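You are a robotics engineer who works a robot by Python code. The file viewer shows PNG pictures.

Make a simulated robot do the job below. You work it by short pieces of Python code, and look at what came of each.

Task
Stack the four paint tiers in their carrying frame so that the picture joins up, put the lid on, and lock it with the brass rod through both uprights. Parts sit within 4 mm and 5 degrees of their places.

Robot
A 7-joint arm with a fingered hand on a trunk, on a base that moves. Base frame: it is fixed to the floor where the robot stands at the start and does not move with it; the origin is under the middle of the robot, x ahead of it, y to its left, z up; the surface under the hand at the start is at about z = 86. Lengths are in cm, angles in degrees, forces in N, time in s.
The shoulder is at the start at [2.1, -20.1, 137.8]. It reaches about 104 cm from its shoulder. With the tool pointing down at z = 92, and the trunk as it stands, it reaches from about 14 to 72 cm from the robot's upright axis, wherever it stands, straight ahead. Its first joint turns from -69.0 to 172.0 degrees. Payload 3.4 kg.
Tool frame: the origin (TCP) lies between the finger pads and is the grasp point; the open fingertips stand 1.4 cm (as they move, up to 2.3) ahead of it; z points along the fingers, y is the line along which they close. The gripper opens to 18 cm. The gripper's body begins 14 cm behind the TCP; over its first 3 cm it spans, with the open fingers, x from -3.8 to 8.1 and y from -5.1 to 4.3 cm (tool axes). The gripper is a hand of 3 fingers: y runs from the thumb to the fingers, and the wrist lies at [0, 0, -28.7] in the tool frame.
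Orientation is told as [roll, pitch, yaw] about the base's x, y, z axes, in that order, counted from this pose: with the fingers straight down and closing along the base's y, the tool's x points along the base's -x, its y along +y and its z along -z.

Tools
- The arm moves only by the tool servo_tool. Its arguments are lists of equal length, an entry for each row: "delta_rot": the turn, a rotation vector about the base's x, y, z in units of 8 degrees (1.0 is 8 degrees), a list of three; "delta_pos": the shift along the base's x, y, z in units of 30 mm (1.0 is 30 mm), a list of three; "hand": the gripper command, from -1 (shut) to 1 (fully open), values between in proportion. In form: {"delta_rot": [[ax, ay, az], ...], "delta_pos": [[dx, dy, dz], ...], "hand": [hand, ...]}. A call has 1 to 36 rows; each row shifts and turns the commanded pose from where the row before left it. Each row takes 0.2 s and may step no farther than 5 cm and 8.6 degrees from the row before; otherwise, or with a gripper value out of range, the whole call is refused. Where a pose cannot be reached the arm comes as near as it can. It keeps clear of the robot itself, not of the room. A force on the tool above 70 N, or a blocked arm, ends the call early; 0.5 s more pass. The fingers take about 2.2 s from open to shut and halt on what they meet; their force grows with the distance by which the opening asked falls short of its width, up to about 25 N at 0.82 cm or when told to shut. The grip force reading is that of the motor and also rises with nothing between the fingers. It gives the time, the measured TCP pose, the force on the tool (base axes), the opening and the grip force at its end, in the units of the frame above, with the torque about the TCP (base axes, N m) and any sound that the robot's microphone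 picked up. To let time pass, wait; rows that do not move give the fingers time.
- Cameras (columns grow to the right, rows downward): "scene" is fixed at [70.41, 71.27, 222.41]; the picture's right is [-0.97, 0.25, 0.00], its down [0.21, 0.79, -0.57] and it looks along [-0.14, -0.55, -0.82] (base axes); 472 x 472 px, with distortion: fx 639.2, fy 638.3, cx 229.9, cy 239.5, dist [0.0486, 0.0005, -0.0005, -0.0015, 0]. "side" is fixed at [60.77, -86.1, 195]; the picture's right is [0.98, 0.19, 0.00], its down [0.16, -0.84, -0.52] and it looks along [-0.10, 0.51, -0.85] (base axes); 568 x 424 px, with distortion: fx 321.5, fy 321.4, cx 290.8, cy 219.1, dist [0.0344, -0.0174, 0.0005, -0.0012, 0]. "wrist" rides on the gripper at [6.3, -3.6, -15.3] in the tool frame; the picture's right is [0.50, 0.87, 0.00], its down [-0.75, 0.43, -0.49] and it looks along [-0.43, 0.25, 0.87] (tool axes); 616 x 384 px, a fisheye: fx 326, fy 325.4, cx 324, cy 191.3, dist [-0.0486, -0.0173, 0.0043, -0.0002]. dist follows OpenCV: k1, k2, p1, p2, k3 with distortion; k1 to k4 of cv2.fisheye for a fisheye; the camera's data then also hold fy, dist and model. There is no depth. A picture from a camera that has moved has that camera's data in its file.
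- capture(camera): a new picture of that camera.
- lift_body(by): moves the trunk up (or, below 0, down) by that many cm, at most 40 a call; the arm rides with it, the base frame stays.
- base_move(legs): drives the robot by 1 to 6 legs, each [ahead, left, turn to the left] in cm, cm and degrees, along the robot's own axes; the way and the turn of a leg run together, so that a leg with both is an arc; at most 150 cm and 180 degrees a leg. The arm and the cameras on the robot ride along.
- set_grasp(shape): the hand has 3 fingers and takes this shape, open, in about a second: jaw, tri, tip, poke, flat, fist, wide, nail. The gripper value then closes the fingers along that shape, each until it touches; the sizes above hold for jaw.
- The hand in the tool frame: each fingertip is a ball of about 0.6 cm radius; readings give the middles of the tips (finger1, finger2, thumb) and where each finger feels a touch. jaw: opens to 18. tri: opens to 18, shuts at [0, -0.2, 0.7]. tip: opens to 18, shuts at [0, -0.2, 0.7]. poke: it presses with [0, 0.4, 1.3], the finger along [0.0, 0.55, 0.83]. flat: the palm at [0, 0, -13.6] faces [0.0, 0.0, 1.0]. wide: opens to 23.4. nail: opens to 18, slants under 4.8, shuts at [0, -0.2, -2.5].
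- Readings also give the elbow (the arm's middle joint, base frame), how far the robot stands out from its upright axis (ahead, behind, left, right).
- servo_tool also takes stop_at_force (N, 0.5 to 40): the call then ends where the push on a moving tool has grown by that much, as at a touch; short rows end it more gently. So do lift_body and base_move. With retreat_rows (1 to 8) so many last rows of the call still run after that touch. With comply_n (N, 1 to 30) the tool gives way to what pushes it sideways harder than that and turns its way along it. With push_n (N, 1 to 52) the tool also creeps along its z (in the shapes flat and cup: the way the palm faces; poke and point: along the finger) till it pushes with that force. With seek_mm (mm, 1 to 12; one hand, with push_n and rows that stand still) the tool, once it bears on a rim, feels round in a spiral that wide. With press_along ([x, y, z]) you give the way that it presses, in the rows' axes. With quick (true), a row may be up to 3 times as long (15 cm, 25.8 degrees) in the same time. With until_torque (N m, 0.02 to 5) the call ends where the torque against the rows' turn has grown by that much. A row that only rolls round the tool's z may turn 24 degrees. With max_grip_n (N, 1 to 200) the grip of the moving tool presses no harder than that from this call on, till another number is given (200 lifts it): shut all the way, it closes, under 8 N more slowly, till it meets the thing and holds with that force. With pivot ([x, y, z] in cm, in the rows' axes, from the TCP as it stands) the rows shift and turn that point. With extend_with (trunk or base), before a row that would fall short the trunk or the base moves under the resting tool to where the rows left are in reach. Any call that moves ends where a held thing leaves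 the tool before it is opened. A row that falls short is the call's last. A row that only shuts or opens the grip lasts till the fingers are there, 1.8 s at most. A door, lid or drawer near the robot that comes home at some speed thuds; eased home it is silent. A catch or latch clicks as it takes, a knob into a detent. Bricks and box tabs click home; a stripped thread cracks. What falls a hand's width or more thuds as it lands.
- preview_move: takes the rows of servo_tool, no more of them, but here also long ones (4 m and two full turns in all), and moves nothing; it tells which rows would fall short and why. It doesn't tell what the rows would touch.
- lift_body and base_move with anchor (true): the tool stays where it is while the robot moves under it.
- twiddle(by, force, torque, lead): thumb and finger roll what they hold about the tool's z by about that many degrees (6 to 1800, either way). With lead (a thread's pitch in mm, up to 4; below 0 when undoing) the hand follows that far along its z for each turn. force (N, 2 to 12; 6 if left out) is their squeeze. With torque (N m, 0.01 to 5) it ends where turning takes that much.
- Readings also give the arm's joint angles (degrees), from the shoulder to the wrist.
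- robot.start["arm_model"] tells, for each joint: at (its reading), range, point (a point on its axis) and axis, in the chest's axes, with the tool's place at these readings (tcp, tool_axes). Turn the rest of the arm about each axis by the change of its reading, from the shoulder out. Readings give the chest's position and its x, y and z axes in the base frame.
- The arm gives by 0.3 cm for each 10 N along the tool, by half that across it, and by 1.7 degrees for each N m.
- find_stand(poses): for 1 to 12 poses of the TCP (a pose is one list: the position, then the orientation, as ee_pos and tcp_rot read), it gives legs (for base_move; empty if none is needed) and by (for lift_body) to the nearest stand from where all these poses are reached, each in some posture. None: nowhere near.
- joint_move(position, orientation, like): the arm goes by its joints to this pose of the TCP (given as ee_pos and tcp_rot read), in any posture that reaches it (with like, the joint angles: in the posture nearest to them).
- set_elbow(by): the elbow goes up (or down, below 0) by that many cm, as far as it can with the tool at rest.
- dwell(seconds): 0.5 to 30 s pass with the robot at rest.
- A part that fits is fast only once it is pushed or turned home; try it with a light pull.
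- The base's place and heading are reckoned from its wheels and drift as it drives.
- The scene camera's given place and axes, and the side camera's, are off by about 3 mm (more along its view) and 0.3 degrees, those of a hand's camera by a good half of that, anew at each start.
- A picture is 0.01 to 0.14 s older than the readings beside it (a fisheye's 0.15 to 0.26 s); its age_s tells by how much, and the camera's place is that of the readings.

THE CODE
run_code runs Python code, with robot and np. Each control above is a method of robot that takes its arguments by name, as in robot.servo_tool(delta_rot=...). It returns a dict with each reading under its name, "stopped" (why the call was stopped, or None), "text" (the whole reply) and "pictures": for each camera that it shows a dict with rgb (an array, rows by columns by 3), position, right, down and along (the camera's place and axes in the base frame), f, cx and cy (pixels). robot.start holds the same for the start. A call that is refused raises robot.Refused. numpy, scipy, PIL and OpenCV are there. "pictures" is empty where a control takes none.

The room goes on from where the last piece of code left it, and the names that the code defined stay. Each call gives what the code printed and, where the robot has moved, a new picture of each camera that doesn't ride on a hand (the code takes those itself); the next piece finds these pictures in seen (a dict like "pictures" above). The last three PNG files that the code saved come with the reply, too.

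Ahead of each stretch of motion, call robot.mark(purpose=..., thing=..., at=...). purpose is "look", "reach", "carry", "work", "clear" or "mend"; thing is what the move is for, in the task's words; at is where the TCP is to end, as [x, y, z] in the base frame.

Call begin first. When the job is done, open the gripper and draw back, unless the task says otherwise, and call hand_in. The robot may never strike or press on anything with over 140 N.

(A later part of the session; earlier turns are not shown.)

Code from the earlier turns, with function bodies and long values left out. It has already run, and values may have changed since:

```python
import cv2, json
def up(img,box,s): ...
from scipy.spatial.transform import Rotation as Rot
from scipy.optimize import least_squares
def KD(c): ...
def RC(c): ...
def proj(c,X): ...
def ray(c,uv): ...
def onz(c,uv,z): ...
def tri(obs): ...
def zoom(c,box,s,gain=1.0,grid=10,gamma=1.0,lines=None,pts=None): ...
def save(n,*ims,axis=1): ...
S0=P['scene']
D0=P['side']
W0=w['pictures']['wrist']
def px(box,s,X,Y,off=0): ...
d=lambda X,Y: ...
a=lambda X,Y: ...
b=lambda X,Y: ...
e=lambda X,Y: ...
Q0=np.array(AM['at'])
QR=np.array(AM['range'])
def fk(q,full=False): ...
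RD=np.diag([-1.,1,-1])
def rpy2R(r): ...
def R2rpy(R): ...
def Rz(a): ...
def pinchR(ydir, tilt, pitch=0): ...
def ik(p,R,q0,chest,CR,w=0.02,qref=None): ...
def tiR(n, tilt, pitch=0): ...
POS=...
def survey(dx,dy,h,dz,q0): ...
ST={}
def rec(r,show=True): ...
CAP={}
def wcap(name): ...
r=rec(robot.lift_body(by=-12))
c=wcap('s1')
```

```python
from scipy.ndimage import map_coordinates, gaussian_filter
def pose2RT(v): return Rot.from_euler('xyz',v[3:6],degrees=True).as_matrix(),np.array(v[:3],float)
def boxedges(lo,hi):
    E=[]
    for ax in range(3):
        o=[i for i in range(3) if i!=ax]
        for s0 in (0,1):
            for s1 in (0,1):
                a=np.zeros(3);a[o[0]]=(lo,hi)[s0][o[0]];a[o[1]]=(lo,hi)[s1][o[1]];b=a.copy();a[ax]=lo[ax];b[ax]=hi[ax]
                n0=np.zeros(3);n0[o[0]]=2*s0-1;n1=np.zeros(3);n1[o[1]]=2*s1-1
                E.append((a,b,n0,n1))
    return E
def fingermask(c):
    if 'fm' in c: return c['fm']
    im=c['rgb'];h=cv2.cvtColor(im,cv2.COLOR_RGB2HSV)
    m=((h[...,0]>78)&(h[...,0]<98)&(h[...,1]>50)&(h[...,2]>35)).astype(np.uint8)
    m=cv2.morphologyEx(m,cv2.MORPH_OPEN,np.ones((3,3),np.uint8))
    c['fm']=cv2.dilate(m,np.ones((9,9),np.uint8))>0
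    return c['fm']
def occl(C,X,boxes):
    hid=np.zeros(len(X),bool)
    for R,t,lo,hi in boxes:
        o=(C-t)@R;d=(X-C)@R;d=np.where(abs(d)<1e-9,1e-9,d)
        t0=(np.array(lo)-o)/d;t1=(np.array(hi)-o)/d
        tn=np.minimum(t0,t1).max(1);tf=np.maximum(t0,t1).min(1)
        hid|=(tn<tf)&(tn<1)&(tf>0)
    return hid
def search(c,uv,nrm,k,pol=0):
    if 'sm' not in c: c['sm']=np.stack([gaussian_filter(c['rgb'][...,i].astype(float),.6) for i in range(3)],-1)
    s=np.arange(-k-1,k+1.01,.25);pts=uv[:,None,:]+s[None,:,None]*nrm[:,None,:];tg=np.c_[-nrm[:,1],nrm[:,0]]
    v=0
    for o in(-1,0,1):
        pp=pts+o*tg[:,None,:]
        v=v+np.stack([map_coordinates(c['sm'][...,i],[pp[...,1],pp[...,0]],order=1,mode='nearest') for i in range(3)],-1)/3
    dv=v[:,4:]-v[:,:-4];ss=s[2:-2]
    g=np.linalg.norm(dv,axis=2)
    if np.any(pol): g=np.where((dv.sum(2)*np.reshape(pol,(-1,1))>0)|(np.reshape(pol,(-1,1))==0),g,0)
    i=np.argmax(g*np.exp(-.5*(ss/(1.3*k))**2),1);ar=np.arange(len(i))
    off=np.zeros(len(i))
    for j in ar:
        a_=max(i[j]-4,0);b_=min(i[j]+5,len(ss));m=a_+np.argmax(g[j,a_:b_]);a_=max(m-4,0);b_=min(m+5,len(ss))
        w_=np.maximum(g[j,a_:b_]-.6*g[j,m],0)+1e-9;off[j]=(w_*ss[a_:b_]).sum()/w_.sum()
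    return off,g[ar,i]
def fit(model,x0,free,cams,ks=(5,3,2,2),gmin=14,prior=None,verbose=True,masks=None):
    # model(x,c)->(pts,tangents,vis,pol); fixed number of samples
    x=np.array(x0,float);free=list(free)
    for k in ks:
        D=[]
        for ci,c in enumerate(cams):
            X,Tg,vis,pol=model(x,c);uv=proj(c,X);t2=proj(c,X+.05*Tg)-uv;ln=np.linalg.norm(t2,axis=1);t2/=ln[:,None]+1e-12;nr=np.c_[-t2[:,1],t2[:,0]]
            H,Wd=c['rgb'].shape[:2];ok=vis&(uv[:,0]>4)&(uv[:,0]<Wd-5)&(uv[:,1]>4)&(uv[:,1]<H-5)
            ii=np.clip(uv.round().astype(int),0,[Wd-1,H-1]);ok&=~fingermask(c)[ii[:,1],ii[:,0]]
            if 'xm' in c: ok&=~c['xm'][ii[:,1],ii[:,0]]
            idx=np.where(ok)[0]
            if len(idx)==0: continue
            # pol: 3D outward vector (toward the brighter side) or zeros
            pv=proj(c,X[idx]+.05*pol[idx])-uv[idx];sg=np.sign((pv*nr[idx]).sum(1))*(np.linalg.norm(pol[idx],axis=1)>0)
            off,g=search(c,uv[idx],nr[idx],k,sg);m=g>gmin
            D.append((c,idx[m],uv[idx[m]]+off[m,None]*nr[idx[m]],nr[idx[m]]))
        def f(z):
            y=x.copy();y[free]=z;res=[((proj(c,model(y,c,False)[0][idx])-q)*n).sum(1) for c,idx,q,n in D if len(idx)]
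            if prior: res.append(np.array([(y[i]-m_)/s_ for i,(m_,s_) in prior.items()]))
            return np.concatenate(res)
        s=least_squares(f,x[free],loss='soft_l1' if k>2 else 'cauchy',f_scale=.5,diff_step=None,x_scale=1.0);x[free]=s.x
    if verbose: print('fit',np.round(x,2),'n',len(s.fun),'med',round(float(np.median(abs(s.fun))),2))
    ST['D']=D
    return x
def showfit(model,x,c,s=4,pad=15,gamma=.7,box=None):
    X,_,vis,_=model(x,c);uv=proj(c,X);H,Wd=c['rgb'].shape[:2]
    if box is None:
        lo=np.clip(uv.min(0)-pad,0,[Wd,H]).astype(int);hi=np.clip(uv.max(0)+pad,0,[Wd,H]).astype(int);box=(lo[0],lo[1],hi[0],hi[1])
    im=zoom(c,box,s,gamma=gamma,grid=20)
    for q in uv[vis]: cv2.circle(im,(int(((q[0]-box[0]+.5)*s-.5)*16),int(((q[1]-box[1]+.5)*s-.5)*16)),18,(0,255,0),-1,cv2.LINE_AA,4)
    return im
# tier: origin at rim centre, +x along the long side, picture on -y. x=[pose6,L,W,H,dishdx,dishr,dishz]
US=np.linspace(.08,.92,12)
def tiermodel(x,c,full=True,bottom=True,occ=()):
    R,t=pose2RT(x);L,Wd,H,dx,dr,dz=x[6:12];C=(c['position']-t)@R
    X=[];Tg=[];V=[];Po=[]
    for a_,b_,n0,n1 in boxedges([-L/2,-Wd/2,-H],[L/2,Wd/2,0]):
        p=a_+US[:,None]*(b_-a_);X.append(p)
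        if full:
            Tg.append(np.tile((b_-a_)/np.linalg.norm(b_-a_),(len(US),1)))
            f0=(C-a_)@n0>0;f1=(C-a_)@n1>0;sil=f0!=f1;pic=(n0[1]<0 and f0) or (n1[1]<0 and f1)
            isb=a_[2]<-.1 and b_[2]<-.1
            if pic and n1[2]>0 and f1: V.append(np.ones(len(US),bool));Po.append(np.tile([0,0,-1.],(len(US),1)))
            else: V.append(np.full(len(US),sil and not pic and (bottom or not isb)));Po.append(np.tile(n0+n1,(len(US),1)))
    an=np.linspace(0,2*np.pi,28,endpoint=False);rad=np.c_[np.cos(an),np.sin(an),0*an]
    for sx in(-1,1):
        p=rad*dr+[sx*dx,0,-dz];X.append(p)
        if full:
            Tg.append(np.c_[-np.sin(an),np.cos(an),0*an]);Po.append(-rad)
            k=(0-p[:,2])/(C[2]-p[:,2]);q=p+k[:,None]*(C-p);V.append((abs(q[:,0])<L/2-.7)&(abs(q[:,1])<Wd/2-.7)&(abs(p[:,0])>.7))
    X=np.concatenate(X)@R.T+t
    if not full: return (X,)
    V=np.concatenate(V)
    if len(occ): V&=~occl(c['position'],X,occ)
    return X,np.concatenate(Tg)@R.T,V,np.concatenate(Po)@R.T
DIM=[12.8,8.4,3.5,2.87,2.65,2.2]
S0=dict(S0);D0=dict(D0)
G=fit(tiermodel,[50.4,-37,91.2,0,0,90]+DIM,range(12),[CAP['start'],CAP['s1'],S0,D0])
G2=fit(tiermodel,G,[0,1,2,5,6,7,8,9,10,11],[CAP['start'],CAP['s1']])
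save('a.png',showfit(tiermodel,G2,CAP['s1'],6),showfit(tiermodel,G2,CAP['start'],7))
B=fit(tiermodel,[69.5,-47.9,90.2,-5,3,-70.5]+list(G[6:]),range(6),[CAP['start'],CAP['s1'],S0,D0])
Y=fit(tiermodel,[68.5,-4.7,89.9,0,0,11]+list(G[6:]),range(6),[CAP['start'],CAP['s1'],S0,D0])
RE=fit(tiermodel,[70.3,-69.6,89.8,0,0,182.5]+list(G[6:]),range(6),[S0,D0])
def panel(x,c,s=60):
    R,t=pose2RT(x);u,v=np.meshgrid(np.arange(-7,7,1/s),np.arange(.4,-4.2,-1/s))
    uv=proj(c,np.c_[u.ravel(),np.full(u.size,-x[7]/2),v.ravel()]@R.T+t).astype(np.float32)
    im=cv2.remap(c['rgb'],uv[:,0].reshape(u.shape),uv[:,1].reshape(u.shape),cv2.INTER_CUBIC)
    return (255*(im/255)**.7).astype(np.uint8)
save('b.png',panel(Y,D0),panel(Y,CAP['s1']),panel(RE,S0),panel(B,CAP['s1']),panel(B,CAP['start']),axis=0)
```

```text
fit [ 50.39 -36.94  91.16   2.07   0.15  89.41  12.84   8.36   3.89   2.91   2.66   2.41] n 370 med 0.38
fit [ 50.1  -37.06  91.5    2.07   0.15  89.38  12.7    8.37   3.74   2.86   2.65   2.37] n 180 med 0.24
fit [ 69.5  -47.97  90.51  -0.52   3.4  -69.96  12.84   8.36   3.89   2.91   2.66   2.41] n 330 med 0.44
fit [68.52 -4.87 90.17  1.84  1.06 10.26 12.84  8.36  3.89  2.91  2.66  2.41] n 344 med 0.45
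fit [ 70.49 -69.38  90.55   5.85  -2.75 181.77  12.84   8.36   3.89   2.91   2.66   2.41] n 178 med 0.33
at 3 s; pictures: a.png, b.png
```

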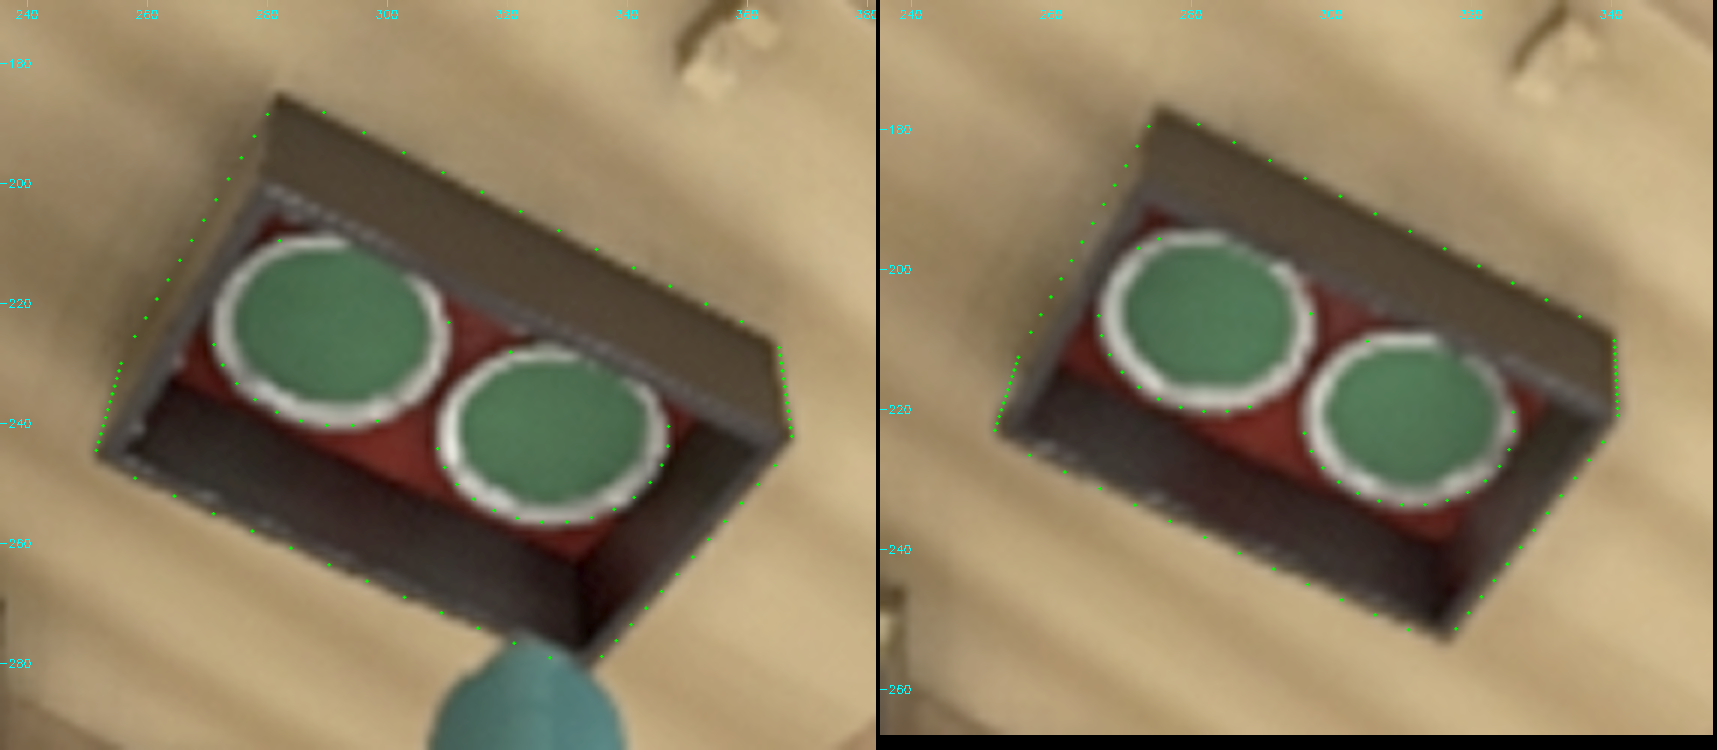

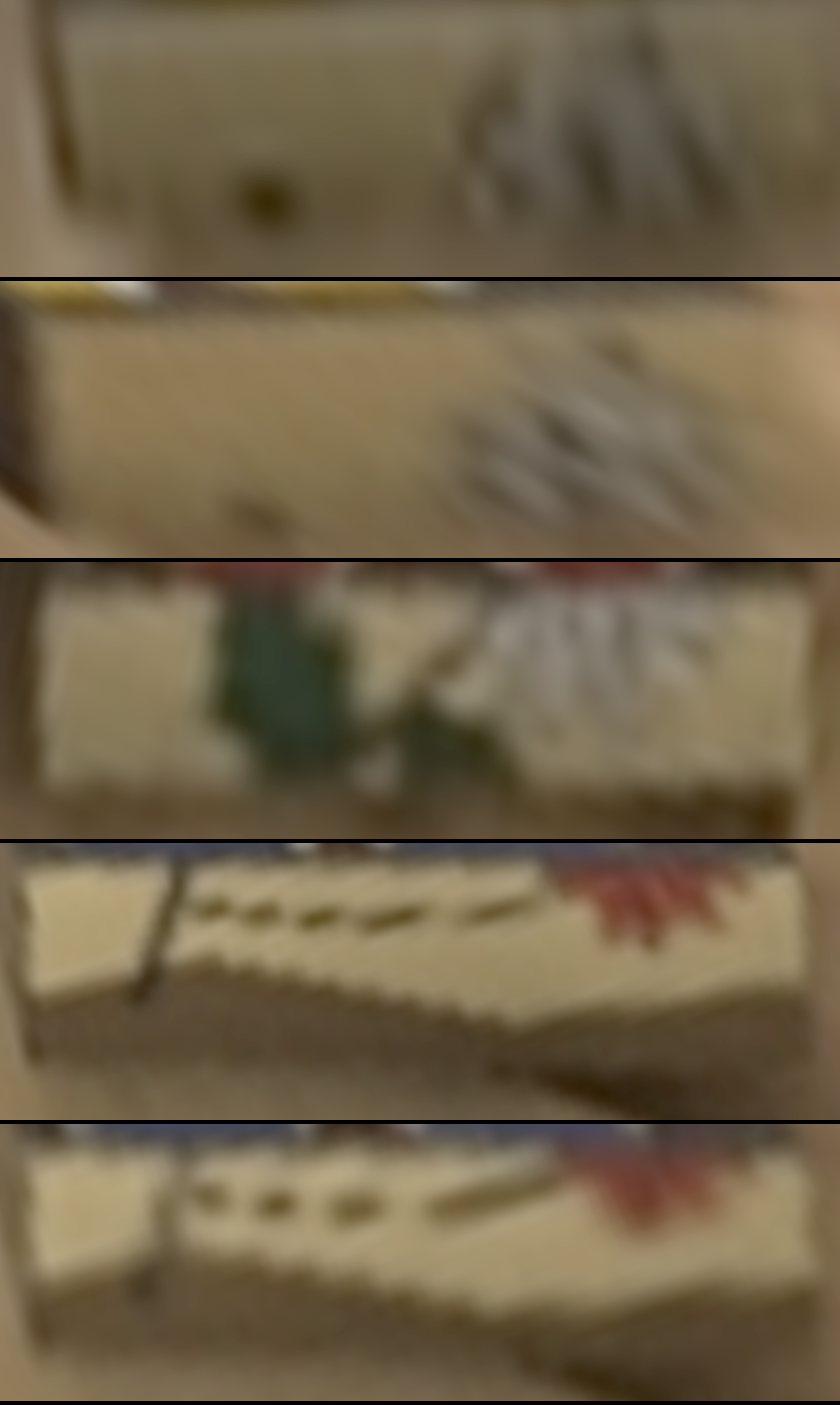

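```python
def parR(a): return pinchR(a[0],a[1],a[2])
def R2par(R,near):
    e=Rot.from_matrix(R@RD).as_euler('xyz',degrees=True);y=e[2]+90;y+=360*round((near-y)/360);return np.array([y,e[0],e[1]])
ST['yd']=90.;ST['hand']=1.
def hv(w_): return float(np.clip(w_/9-1,-1,1))
def plan(wps,v=3.6,wv=7.6,rnd=4.,acc=3,start=None):
    # wps: (pos,(ydir,tilt,pitch) or None,opening or None)
    p0,R0=(ST['p'],ST['R']) if start is None else start
    K=[np.r_[p0,R2par(R0,ST['yd']),ST['hand']]]
    for p,a,w_ in wps: K.append(np.r_[p,K[-1][3:6] if a is None else a,K[-1][6] if w_ is None else hv(w_)])
    K=np.array(K,float)
    def cost(A,B): return max(np.linalg.norm(A[:3]-B[:3])/v,np.degrees(Rot.from_matrix(parR(A[3:6])@parR(B[3:6]).T).magnitude())/wv,abs(A[3]-B[3])/wv*.9,abs(A[6]-B[6])/.2,1e-6)
    pts=[K[0]]
    for i in range(1,len(K)-1):
        l0=np.linalg.norm(K[i,:3]-K[i-1,:3]);l1=np.linalg.norm(K[i+1,:3]-K[i,:3]);rr=rnd[i-1] if np.ndim(rnd) else rnd
        A=K[i]+(K[i-1]-K[i])*min(.5,rr/max(l0,1e-6));B=K[i]+(K[i+1]-K[i])*min(.5,rr/max(l1,1e-6))
        pts+=list(np.linspace(pts[-1],A,25)[1:]);pts+=[(1-s)**2*A+2*s*(1-s)*K[i]+s*s*B for s in np.linspace(0,1,20)[1:]]
    pts+=list(np.linspace(pts[-1],K[-1],25)[1:]);pts=np.array(pts)
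    cs=np.r_[0,np.cumsum([cost(pts[i],pts[i+1]) for i in range(len(pts)-1)])]
    n=1
    while True:
        sp=np.array([min(1,(i+1)/(acc+1),(n-i)/(acc+1)) for i in range(n)])
        if sp.sum()>=cs[-1]: break
        n+=1
    s=np.r_[0,np.cumsum(sp)]/sp.sum()*cs[-1]
    Q=np.array([np.interp(s,cs,pts[:,j]) for j in range(7)]).T
    rows=dict(delta_pos=[(np.diff(Q[:,:3],axis=0)[i]/3).tolist() for i in range(n)],
      delta_rot=[(np.degrees(Rot.from_matrix(parR(Q[i+1,3:6])@parR(Q[i,3:6]).T).as_rotvec())/8).tolist() for i in range(n)],hand=[float(np.clip(h,-1,1)) for h in Q[1:,6]])
    return rows,Q
def prev(rows):
    r=robot.preview_move(**{k:v[:36] for k,v in rows.items()});print(len(rows['hand']),'rows:',r['text'])
def run(rows,Q,**kw):
    n=len(rows['hand']);k=-(-n//36);m=-(-n//k)
    for i in range(0,n,m):
        r=robot.servo_tool(**{a:b[i:i+m] for a,b in rows.items()},**kw)
        if r['stopped']: break
    ST['yd']=Q[-1,3];ST['hand']=Q[-1,6];rec(r);ST['yd']=R2par(ST['R'],ST['yd'])[0]
    print('  err',ST['p']-Q[-1,:3],R2par(ST['R'],ST['yd'])-Q[-1,3:6])
    return r
def go(wps,v=3.6,wv=7.6,rnd=4.,acc=3,**kw):
    rows,Q=plan(wps,v,wv,rnd,acc);return run(rows,Q,**kw)
R_,t_=pose2RT(B);pw=t_+R_@np.array([0,-3.95,-1.0]);print(pw)
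pre=pw-7*parR((200,-15,0))[:,2];print(pre)
rows,Q=plan([((56,-50,103),(185,-12,0),5),(pre,(200,-15,0),4.2)],rnd=8);prev(rows);print(Q[::3])
```

```text
[ 65.76 -49.27  89.55]
[ 64.06 -49.89  96.31]
19 rows: every row is in reach
fingertips at the last pose, as now bent (base frame): [[62.6, -59.1, 94.4], [56.9, -43.5, 94.5], [72.8, -46.6, 98.2]]
[[ 32.57 -44.96 108.69  90.1    0.     0.2    1.  ]
 [ 35.21 -45.53 108.05 100.79  -1.35   0.18   0.84]
 [ 40.49 -46.66 106.77 122.17  -4.05   0.13   0.51]
 [ 45.77 -47.8  105.49 143.55  -6.76   0.09   0.19]
 [ 51.12 -48.92 104.1  164.92  -9.48   0.04  -0.14]
 [ 57.42 -49.84 101.45 186.27 -12.44   0.01  -0.43]
 [ 63.4  -49.9   96.86 198.78 -14.76   0.    -0.53]]
at 3 s; pictures: scene, side
```

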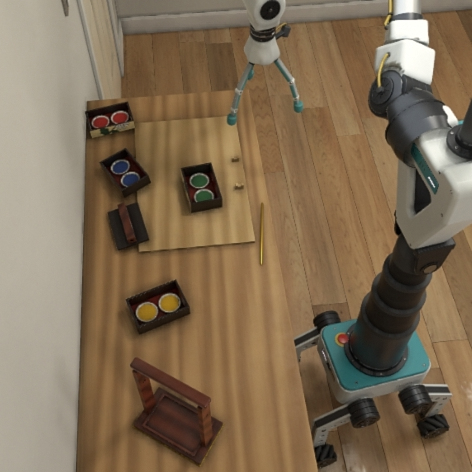

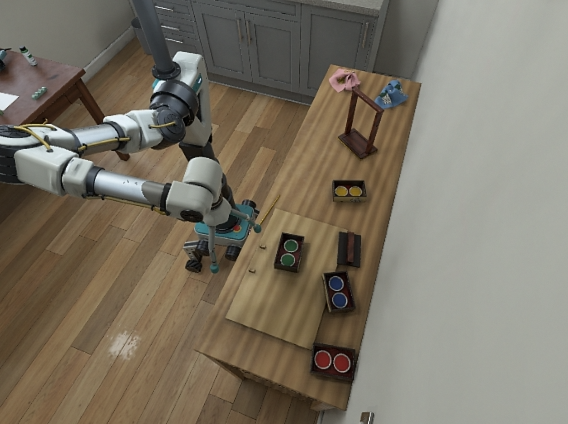

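```python
robot.mark(purpose='reach',thing='blue paint tier (bottom of the picture)',at=[65.8,-49.3,89.5])
r=run(rows,Q)
c=wcap('b0');save('a.png',zoom(c,(0,0,616,384),2.8,grid=20,gamma=.8))
B1=fit(tiermodel,B,range(6),[c]);save('b.png',showfit(tiermodel,B1,c,5))
```

```text
t 8.4 stop None p [63.96, -49.87, 96.57] rpy [-14.9, -0.4, 109.9] F [0.0, 0.4, -0.1] T [0.0, 0.01, -0.02] w 4.24 g 0.1
  tips [[2.42, 1.37, 0.71], [-2.42, 1.35, 0.69], [-0.08, -2.77, 0.74]] q [-43.5, 114.9, 21.3, 78.6, -59.5, 55.0, -24.7] elbow [22.67, -54.48, 135.44]
   {"joints allow a turn about the tool's z of": [240.0, -150.0]}
  err [-0.1   0.02  0.26] [-0.1  0.1 -0.4]
fit [ 69.67 -47.42  90.06  -0.28   3.24 -70.36  12.84   8.36   3.89   2.91   2.66   2.41] n 62 med 0.43
at 8 s; pictures: scene, side, a.png, b.png
```

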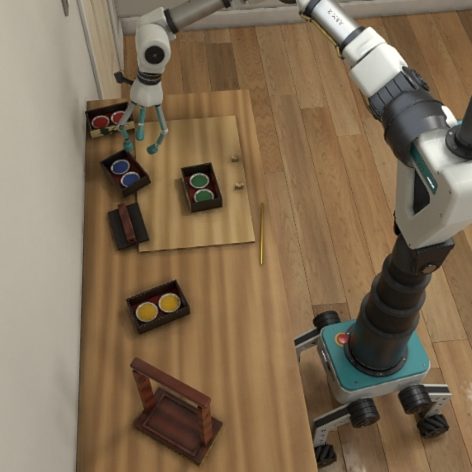

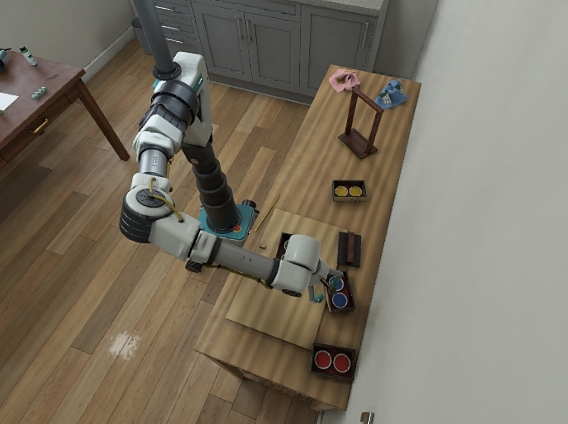

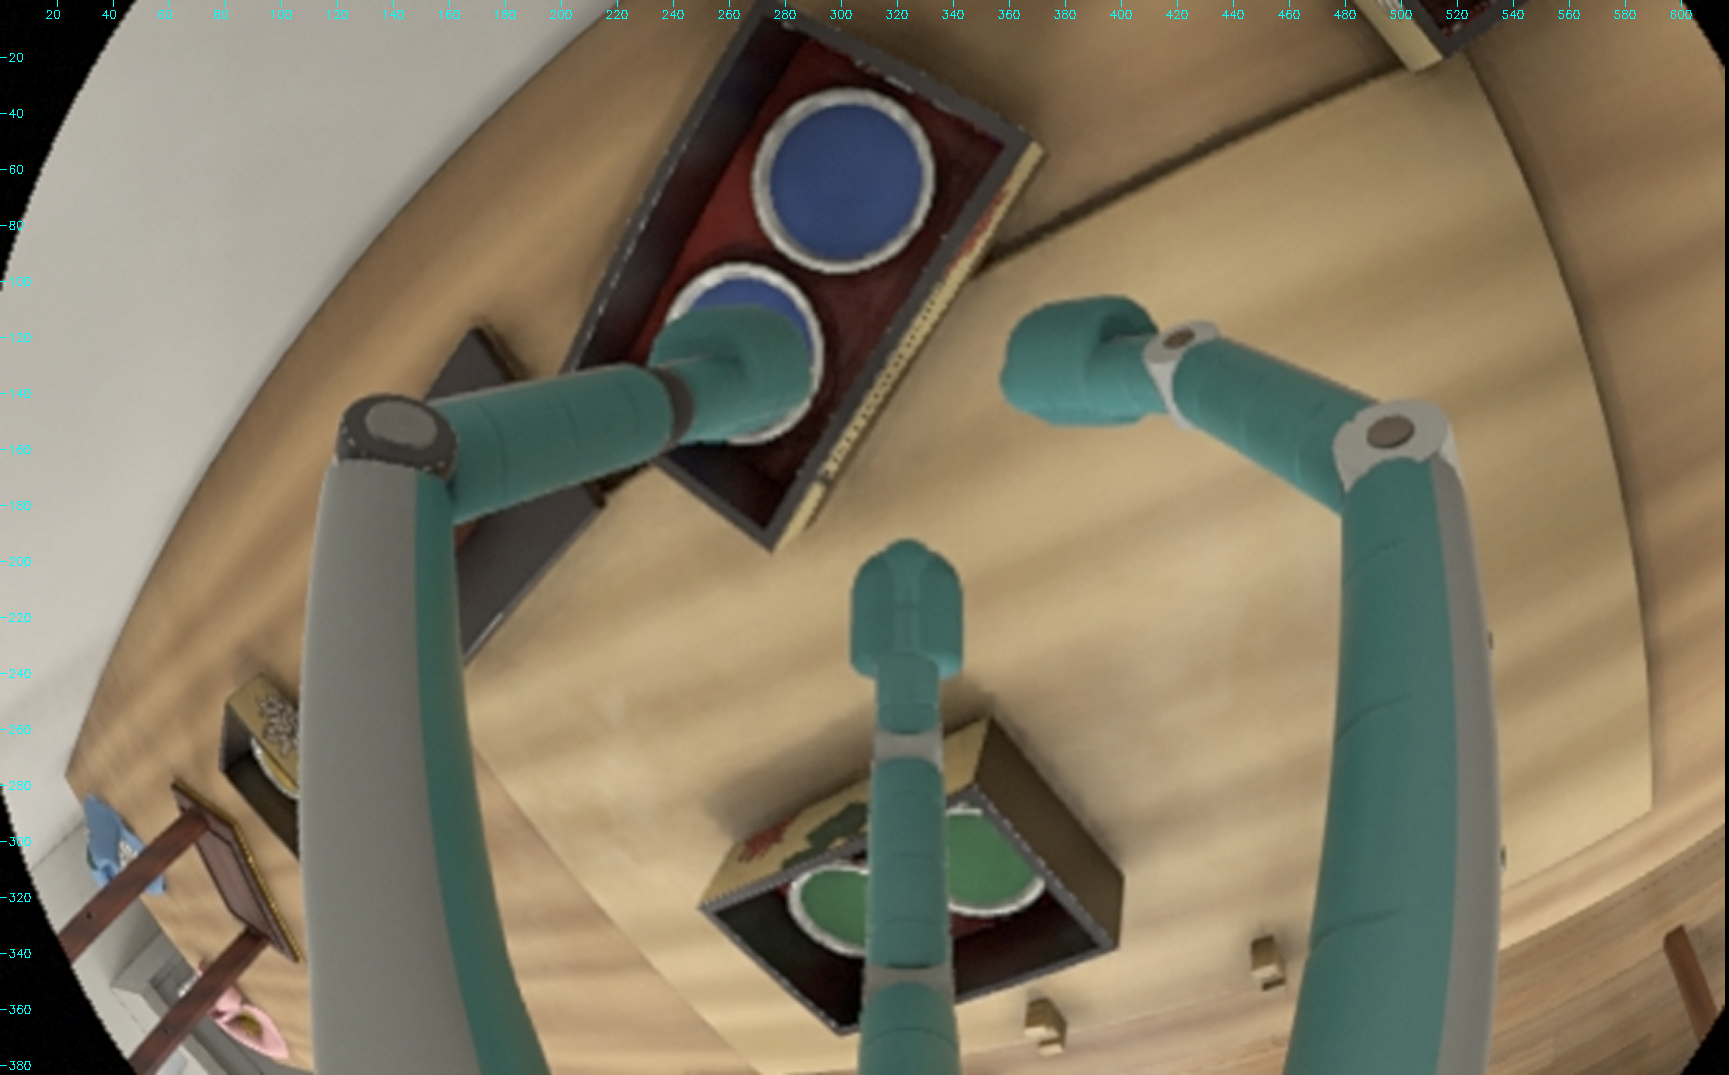

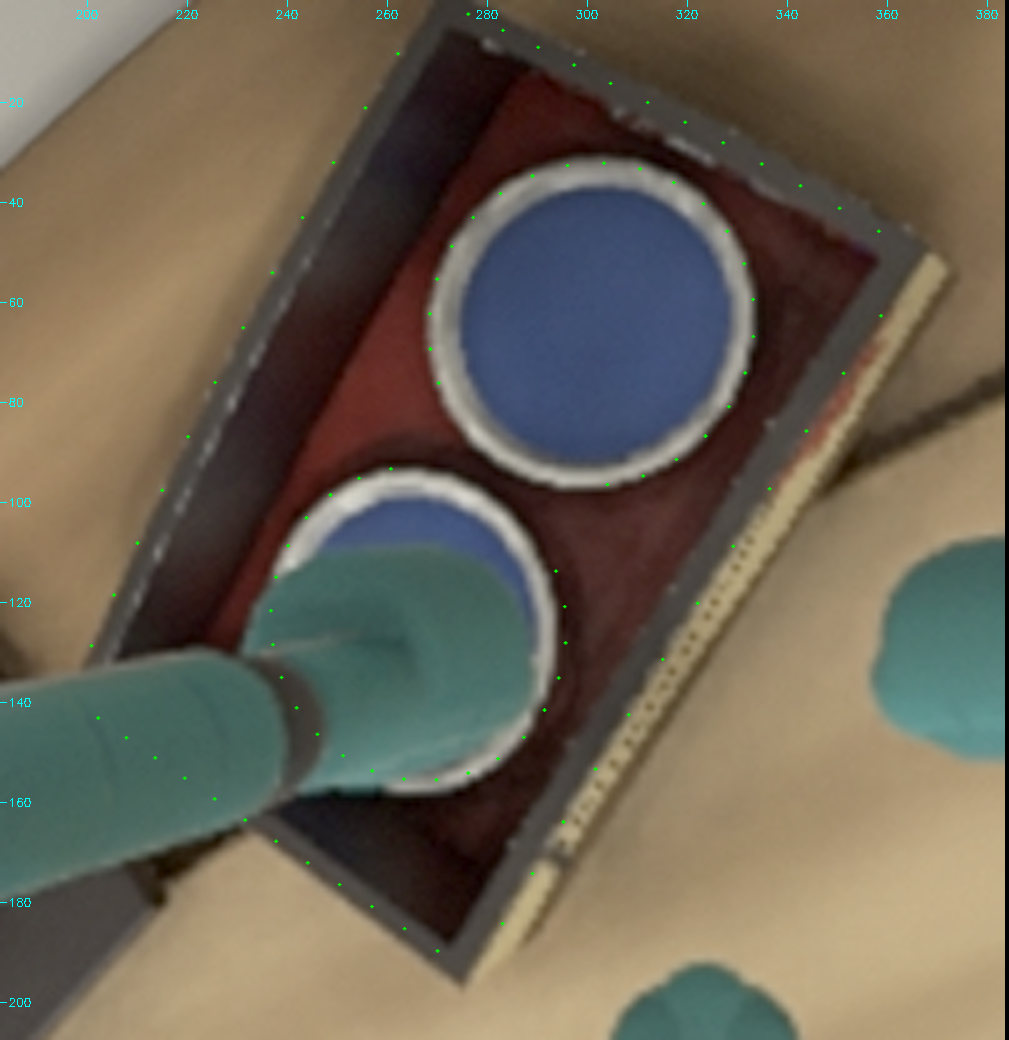

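```python
def tiermodel(x,c,full=True,bottom=True,occ=(),dish=True):
    R,t=pose2RT(x);L,Wd,H,dx,dr,dz,th=x[6:13];C=(c['position']-t)@R
    X=[];Tg=[];V=[];Po=[];n=len(US)
    for a_,b_,n0,n1 in boxedges([-L/2,-Wd/2,-H],[L/2,Wd/2,0]):
        p=a_+US[:,None]*(b_-a_);X.append(p)
        if full:
            Tg.append(np.tile((b_-a_)/np.linalg.norm(b_-a_),(n,1)))
            f0=(C-a_)@n0>0;f1=(C-a_)@n1>0;sil=f0!=f1;pic=(n0[1]<0 and f0) or (n1[1]<0 and f1)
            isb=a_[2]<-.1 and b_[2]<-.1;isv=abs(a_[2]-b_[2])>.1
            if pic and n1[2]>0 and f1: V.append(np.full(n,(-C[1]-Wd/2)/C[2]>.08));Po.append(np.tile([0,-1.,0],(n,1)))
            else: V.append(np.full(n,sil and not pic and (bottom or not (isb or isv))));Po.append(np.tile(n0+n1,(n,1)))
    for a_,b_,n0,n1 in boxedges([-L/2+th,-Wd/2+th,-H],[L/2-th,Wd/2-th,0]):
        if n1[2]>0:
            X.append(a_+US[:,None]*(b_-a_))
            if full: Tg.append(np.tile((b_-a_)/np.linalg.norm(b_-a_),(n,1)));V.append(np.full(n,np.linalg.norm(C)<32));Po.append(np.tile(n0,(n,1)))
    an=np.linspace(0,2*np.pi,28,endpoint=False);rad=np.c_[np.cos(an),np.sin(an),0*an]
    for sx in(-1,1):
        p=rad*dr+[sx*dx,0,-dz];X.append(p)
        if full:
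            Tg.append(np.c_[-np.sin(an),np.cos(an),0*an]);Po.append(-rad)
            k=(0-p[:,2])/(C[2]-p[:,2]);q=p+k[:,None]*(C-p);V.append((abs(q[:,0])<L/2-.7)&(abs(q[:,1])<Wd/2-.7)&(abs(p[:,0])>.7)&dish)
    X=np.concatenate(X)@R.T+t
    if not full: return (X,)
    V=np.concatenate(V)
    if len(occ): V&=~occl(c['position'],X,occ)
    return X,np.concatenate(Tg)@R.T,V,np.concatenate(Po)@R.T
c=CAP['b0']
cs=np.array([[1031,131],[773,552],[762,-6]])/2.8
print(onz(c,cs,90.3))
def pnp(c,loc,uv,x0,free):
    x=np.array(x0,float)
    def f(z):
        y=x.copy();y[free]=z;R,t=pose2RT(y);return (proj(c,np.array(loc)@R.T+t)-uv).ravel()
    s=least_squares(f,x[free]);x[free]=s.x;return x,s.fun
x=np.r_[B[:6],12.8,8.4,3.7,2.87,2.62,2.2,.45]
x,e=pnp(c,[[6.4,-4.2,0],[-6.4,-4.2,0],[6.4,4.2,0],[2.87,0,-2.2]],np.r_[cs,[[843/2.8,180/2.8]]],x,[0,1,2,5]);print(x,e)
B1=fit(tiermodel,x,[0,1,2,3,4,5,7,9,10,11,12],[c],ks=(4,3,2,2))
save('b.png',showfit(tiermodel,B1,c,5))
G1=fit(tiermodel,np.r_[G[:6],B1[6:]],[0,1,2,5,6,7,8],[c,CAP['s1'],CAP['start']])
B2=fit(tiermodel,B1,range(13),[c,CAP['s1'],CAP['start']],ks=(3,2,2))
save('a.png',showfit(tiermodel,G1,c,6),panel(G1,c),panel(B2,CAP['s1']),axis=0)
```

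```text
[[ 67.98 -55.15  90.3 ]
 [ 63.44 -42.47  90.3 ]
 [ 75.38 -52.39  90.3 ]]
[ 69.6  -47.66  90.5   -0.52   3.4  -70.58  12.8    8.4    3.7    2.87   2.62   2.2    0.45] [ 1.36  3.1   1.44 -1.43 -2.3  -1.18 -0.85 -1.09]
fit [ 69.58 -47.64  90.69  -4.2    2.28 -70.86  12.8    8.27   3.7    2.88   2.58   1.82   0.47] n 94 med 0.12
fit [ 50.52 -36.7   90.72   2.07   0.15  89.22  12.59   8.63   3.48   2.88   2.58   1.82   0.47] n 270 med 0.66
fit [ 69.83 -47.59  89.88  -7.29  -0.27 -72.15  12.9    8.86   1.83   2.72   2.63   1.66   0.54] n 258 med 0.39
at 8 s; pictures: b.png, a.png
```

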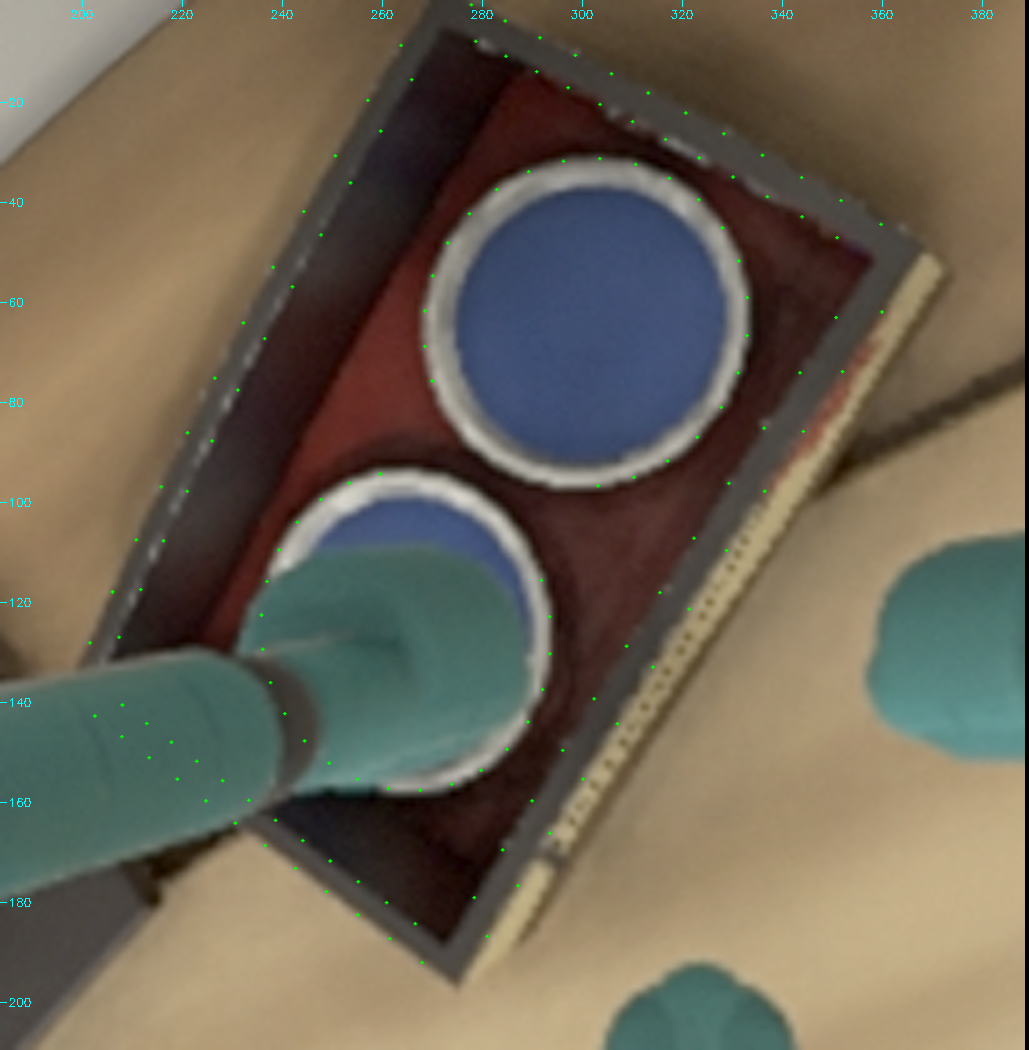

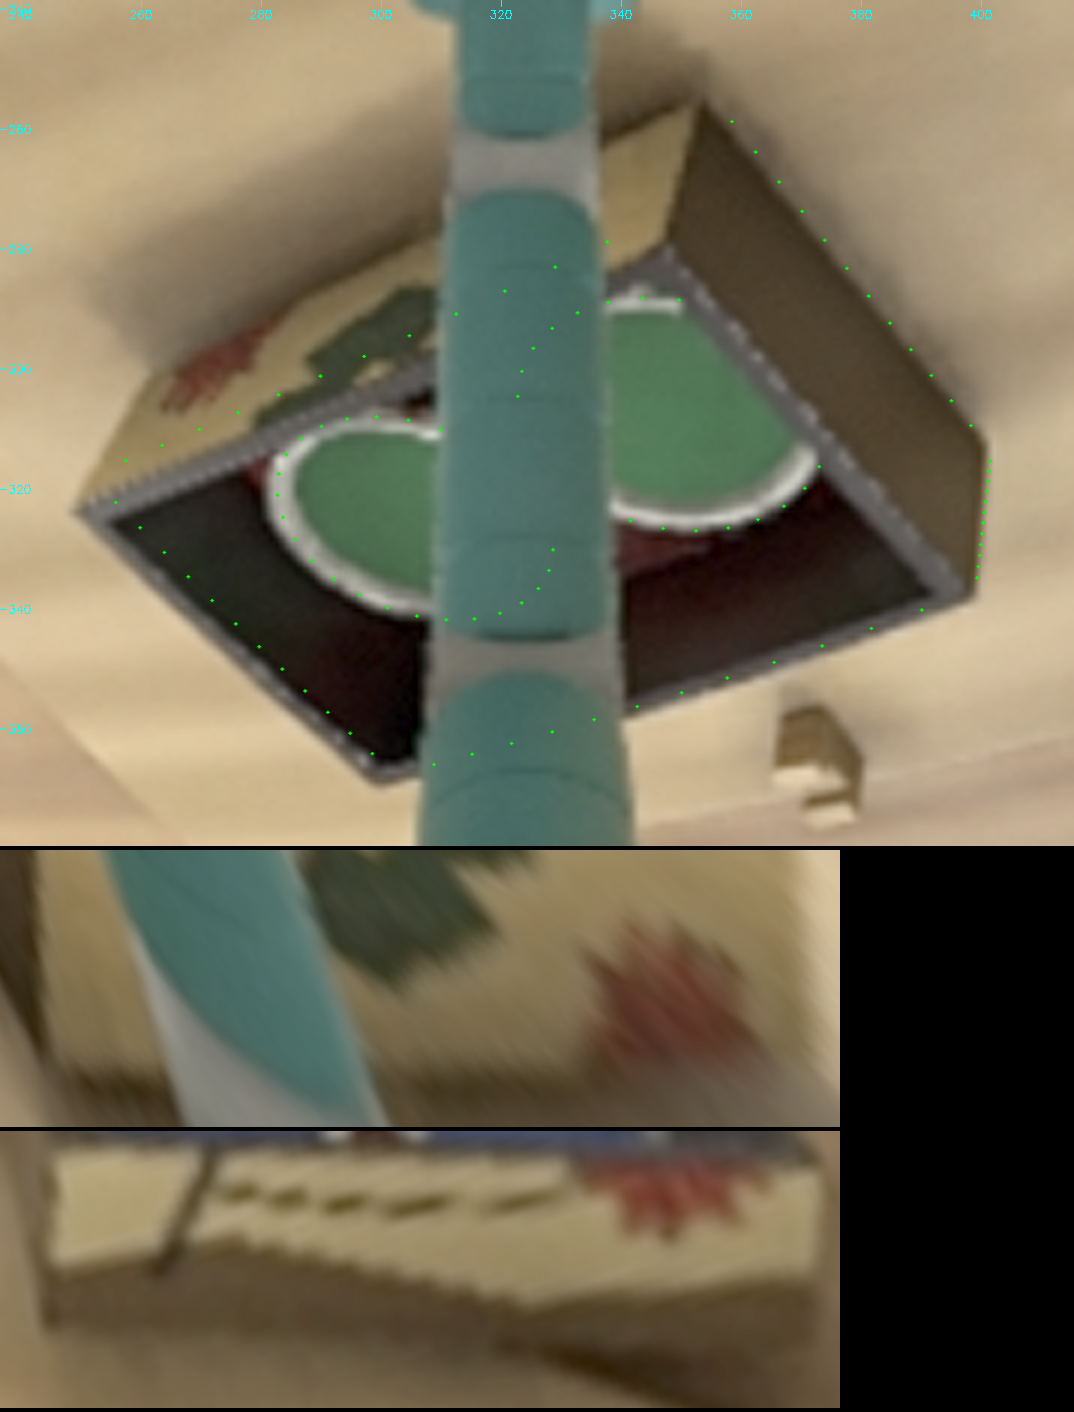

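```python
c=CAP['b0'];DIM=[12.8,8.3,3.7,2.88,2.58,1.9,.47]
box=(239,239,416,380)
g=lambda X,Y:np.array([X/6+239-.4,Y/6+239-.4])
im=showfit(tiermodel,G1,c,6);X,_,_,_=tiermodel(G1,c);lo=(proj(c,X).min(0)-15).astype(int);print(lo)
g=lambda X,Y:px(lo,6,X,Y)
x,e=pnp(c,[[6.4,-4.15,0],[-6.4,-4.15,0],[-6.4,4.15,0],[6.4,4.15,0],[-6.4,-4.15,-3.7],[-6.4,4.15,-3.7]],np.array([g(75,512),g(670,245),g(975,598),g(377,787),g(703,102),g(988,440)]),np.r_[G1[:6],DIM],list(range(6)));print(x,e)
Gb=fit(tiermodel,x,[0,1,2,3,4,5,7,8,9,10,11,12],[c],ks=(3,2,2))
save('a.png',showfit(tiermodel,Gb,c,6))
EO=[]
def addobs(obj,model,x,cam,free=(0,1,2,3,4,5),ks=(4,3,2,2),**kw):
    c=CAP[cam];print(obj,cam,end=' ');y=fit(model,x,free,[c],ks=ks,**kw)
    EO[:]=[e for e in EO if not(e[0]==obj and e[1]==cam)]
    if ST['D']: EO.append((obj,cam)+ST['D'][0][1:])
    return y
CAP['S0']=S0;CAP['D0']=D0
addobs('G',tiermodel,Gb,'b0');addobs('B',tiermodel,B1,'b0')
ims=[]
for o,x0,cams in [('G',np.r_[50.3,-37,91.2,0,0,89.3,Gb[6:]],['start','s1','S0','D0']),('Y',np.r_[68.5,-4.8,90,0,0,10.5,Gb[6:]],['start','s1','S0','D0']),('B',np.r_[69.5,-47.9,90.4,-4,2.3,-70.5,Gb[6:]],['start','s1','S0','D0']),('R',np.r_[70.3,-69.6,89.9,0,0,182,Gb[6:]],['S0','D0'])]:
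    for cam in cams:
        y=addobs(o,tiermodel,x0,cam,free=(0,1,2,5),ks=(3,2,2));ims.append(cv2.resize(showfit(tiermodel,y,CAP[cam],6,pad=6),(420,400)))
ims+=[ims[0]*0]*2
save('b.png',*[np.concatenate(ims[i:i+4],1) for i in range(0,16,4)],axis=0)
```

```text
[237 239]
[ 50.57 -36.76  91.35  -0.25  -0.35  89.25  12.8    8.3    3.7    2.88   2.58   1.9    0.47] [-0.25 -0.05 -0.38  0.19  0.14 -0.39  0.22  0.08  0.58 -0.07 -0.31  0.24]
fit [ 50.47 -36.85  91.52  -0.99   0.11  88.88  12.8    7.86   3.69   2.99   2.58   2.42   0.47] n 66 med 0.09
G b0 fit [ 50.46 -36.85  91.52  -1.04   0.1   88.84  12.8    7.86   3.69   2.99   2.58   2.42   0.47] n 67 med 0.09
B b0 fit [ 69.58 -47.64  90.69  -4.21   2.28 -70.86  12.8    8.27   3.7    2.88   2.58   1.82   0.47] n 94 med 0.12
G start fit [ 49.94 -37.05  91.59   0.     0.    89.21  12.8    7.86   3.69   2.99   2.58   2.42   0.47] n 96 med 0.53
G s1 fit [ 49.73 -37.21  91.72   0.     0.    89.52  12.8    7.86   3.69   2.99   2.58   2.42   0.47] n 84 med 0.37
G S0 fit [ 50.8  -34.62  94.34   0.     0.    90.02  12.8    7.86   3.69   2.99   2.58   2.42   0.47] n 95 med 0.31
G D0 fit [ 50.6  -37.69  93.15   0.     0.    88.79  12.8    7.86   3.69   2.99   2.58   2.42   0.47] n 87 med 0.16
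Y start fit [69.05 -3.82 89.17  0.    0.    9.42 12.8   7.86  3.69  2.99  2.58  2.42  0.47] n 77 med 0.31
Y s1 fit [69.13 -3.65 89.34  0.    0.    8.71 12.8   7.86  3.69  2.99  2.58  2.42  0.47] n 74 med 0.35
Y S0 fit [68.48 -4.59 90.74  0.    0.   10.73 12.8   7.86  3.69  2.99  2.58  2.42  0.47] n 94 med 0.29
Y D0 fit [68.78 -4.99 91.02  0.    0.   10.98 12.8   7.86  3.69  2.99  2.58  2.42  0.47] n 83 med 0.17
B start fit [ 69.38 -47.92  90.18  -4.     2.3  -69.55  12.8    7.86   3.69   2.99   2.58   2.42   0.47] n 72 med 0.35
B s1 fit [ 69.53 -47.84  90.17  -4.     2.3  -69.32  12.8    7.86   3.69   2.99   2.58   2.42   0.47] n 73 med 0.38
B S0 fit [ 69.54 -47.25  91.73  -4.     2.3  -68.54  12.8    7.86   3.69   2.99   2.58   2.42   0.47] n 94 med 0.28
B D0 fit [ 69.5  -48.78  93.14  -4.     2.3  -71.87  12.8    7.86   3.69   2.99   2.58   2.42   0.47] n 91 med 0.32
R S0 fit [ 70.35 -69.14  90.46   0.     0.   183.96  12.8    7.86   3.69   2.99   2.58   2.42   0.47] n 80 med 0.67
R D0 fit [ 70.29 -69.98  93.04   0.     0.   181.31  12.8    7.86   3.69   2.99   2.58   2.42   0.47] n 108 med 0.24
at 8 s; pictures: a.png, b.png
```

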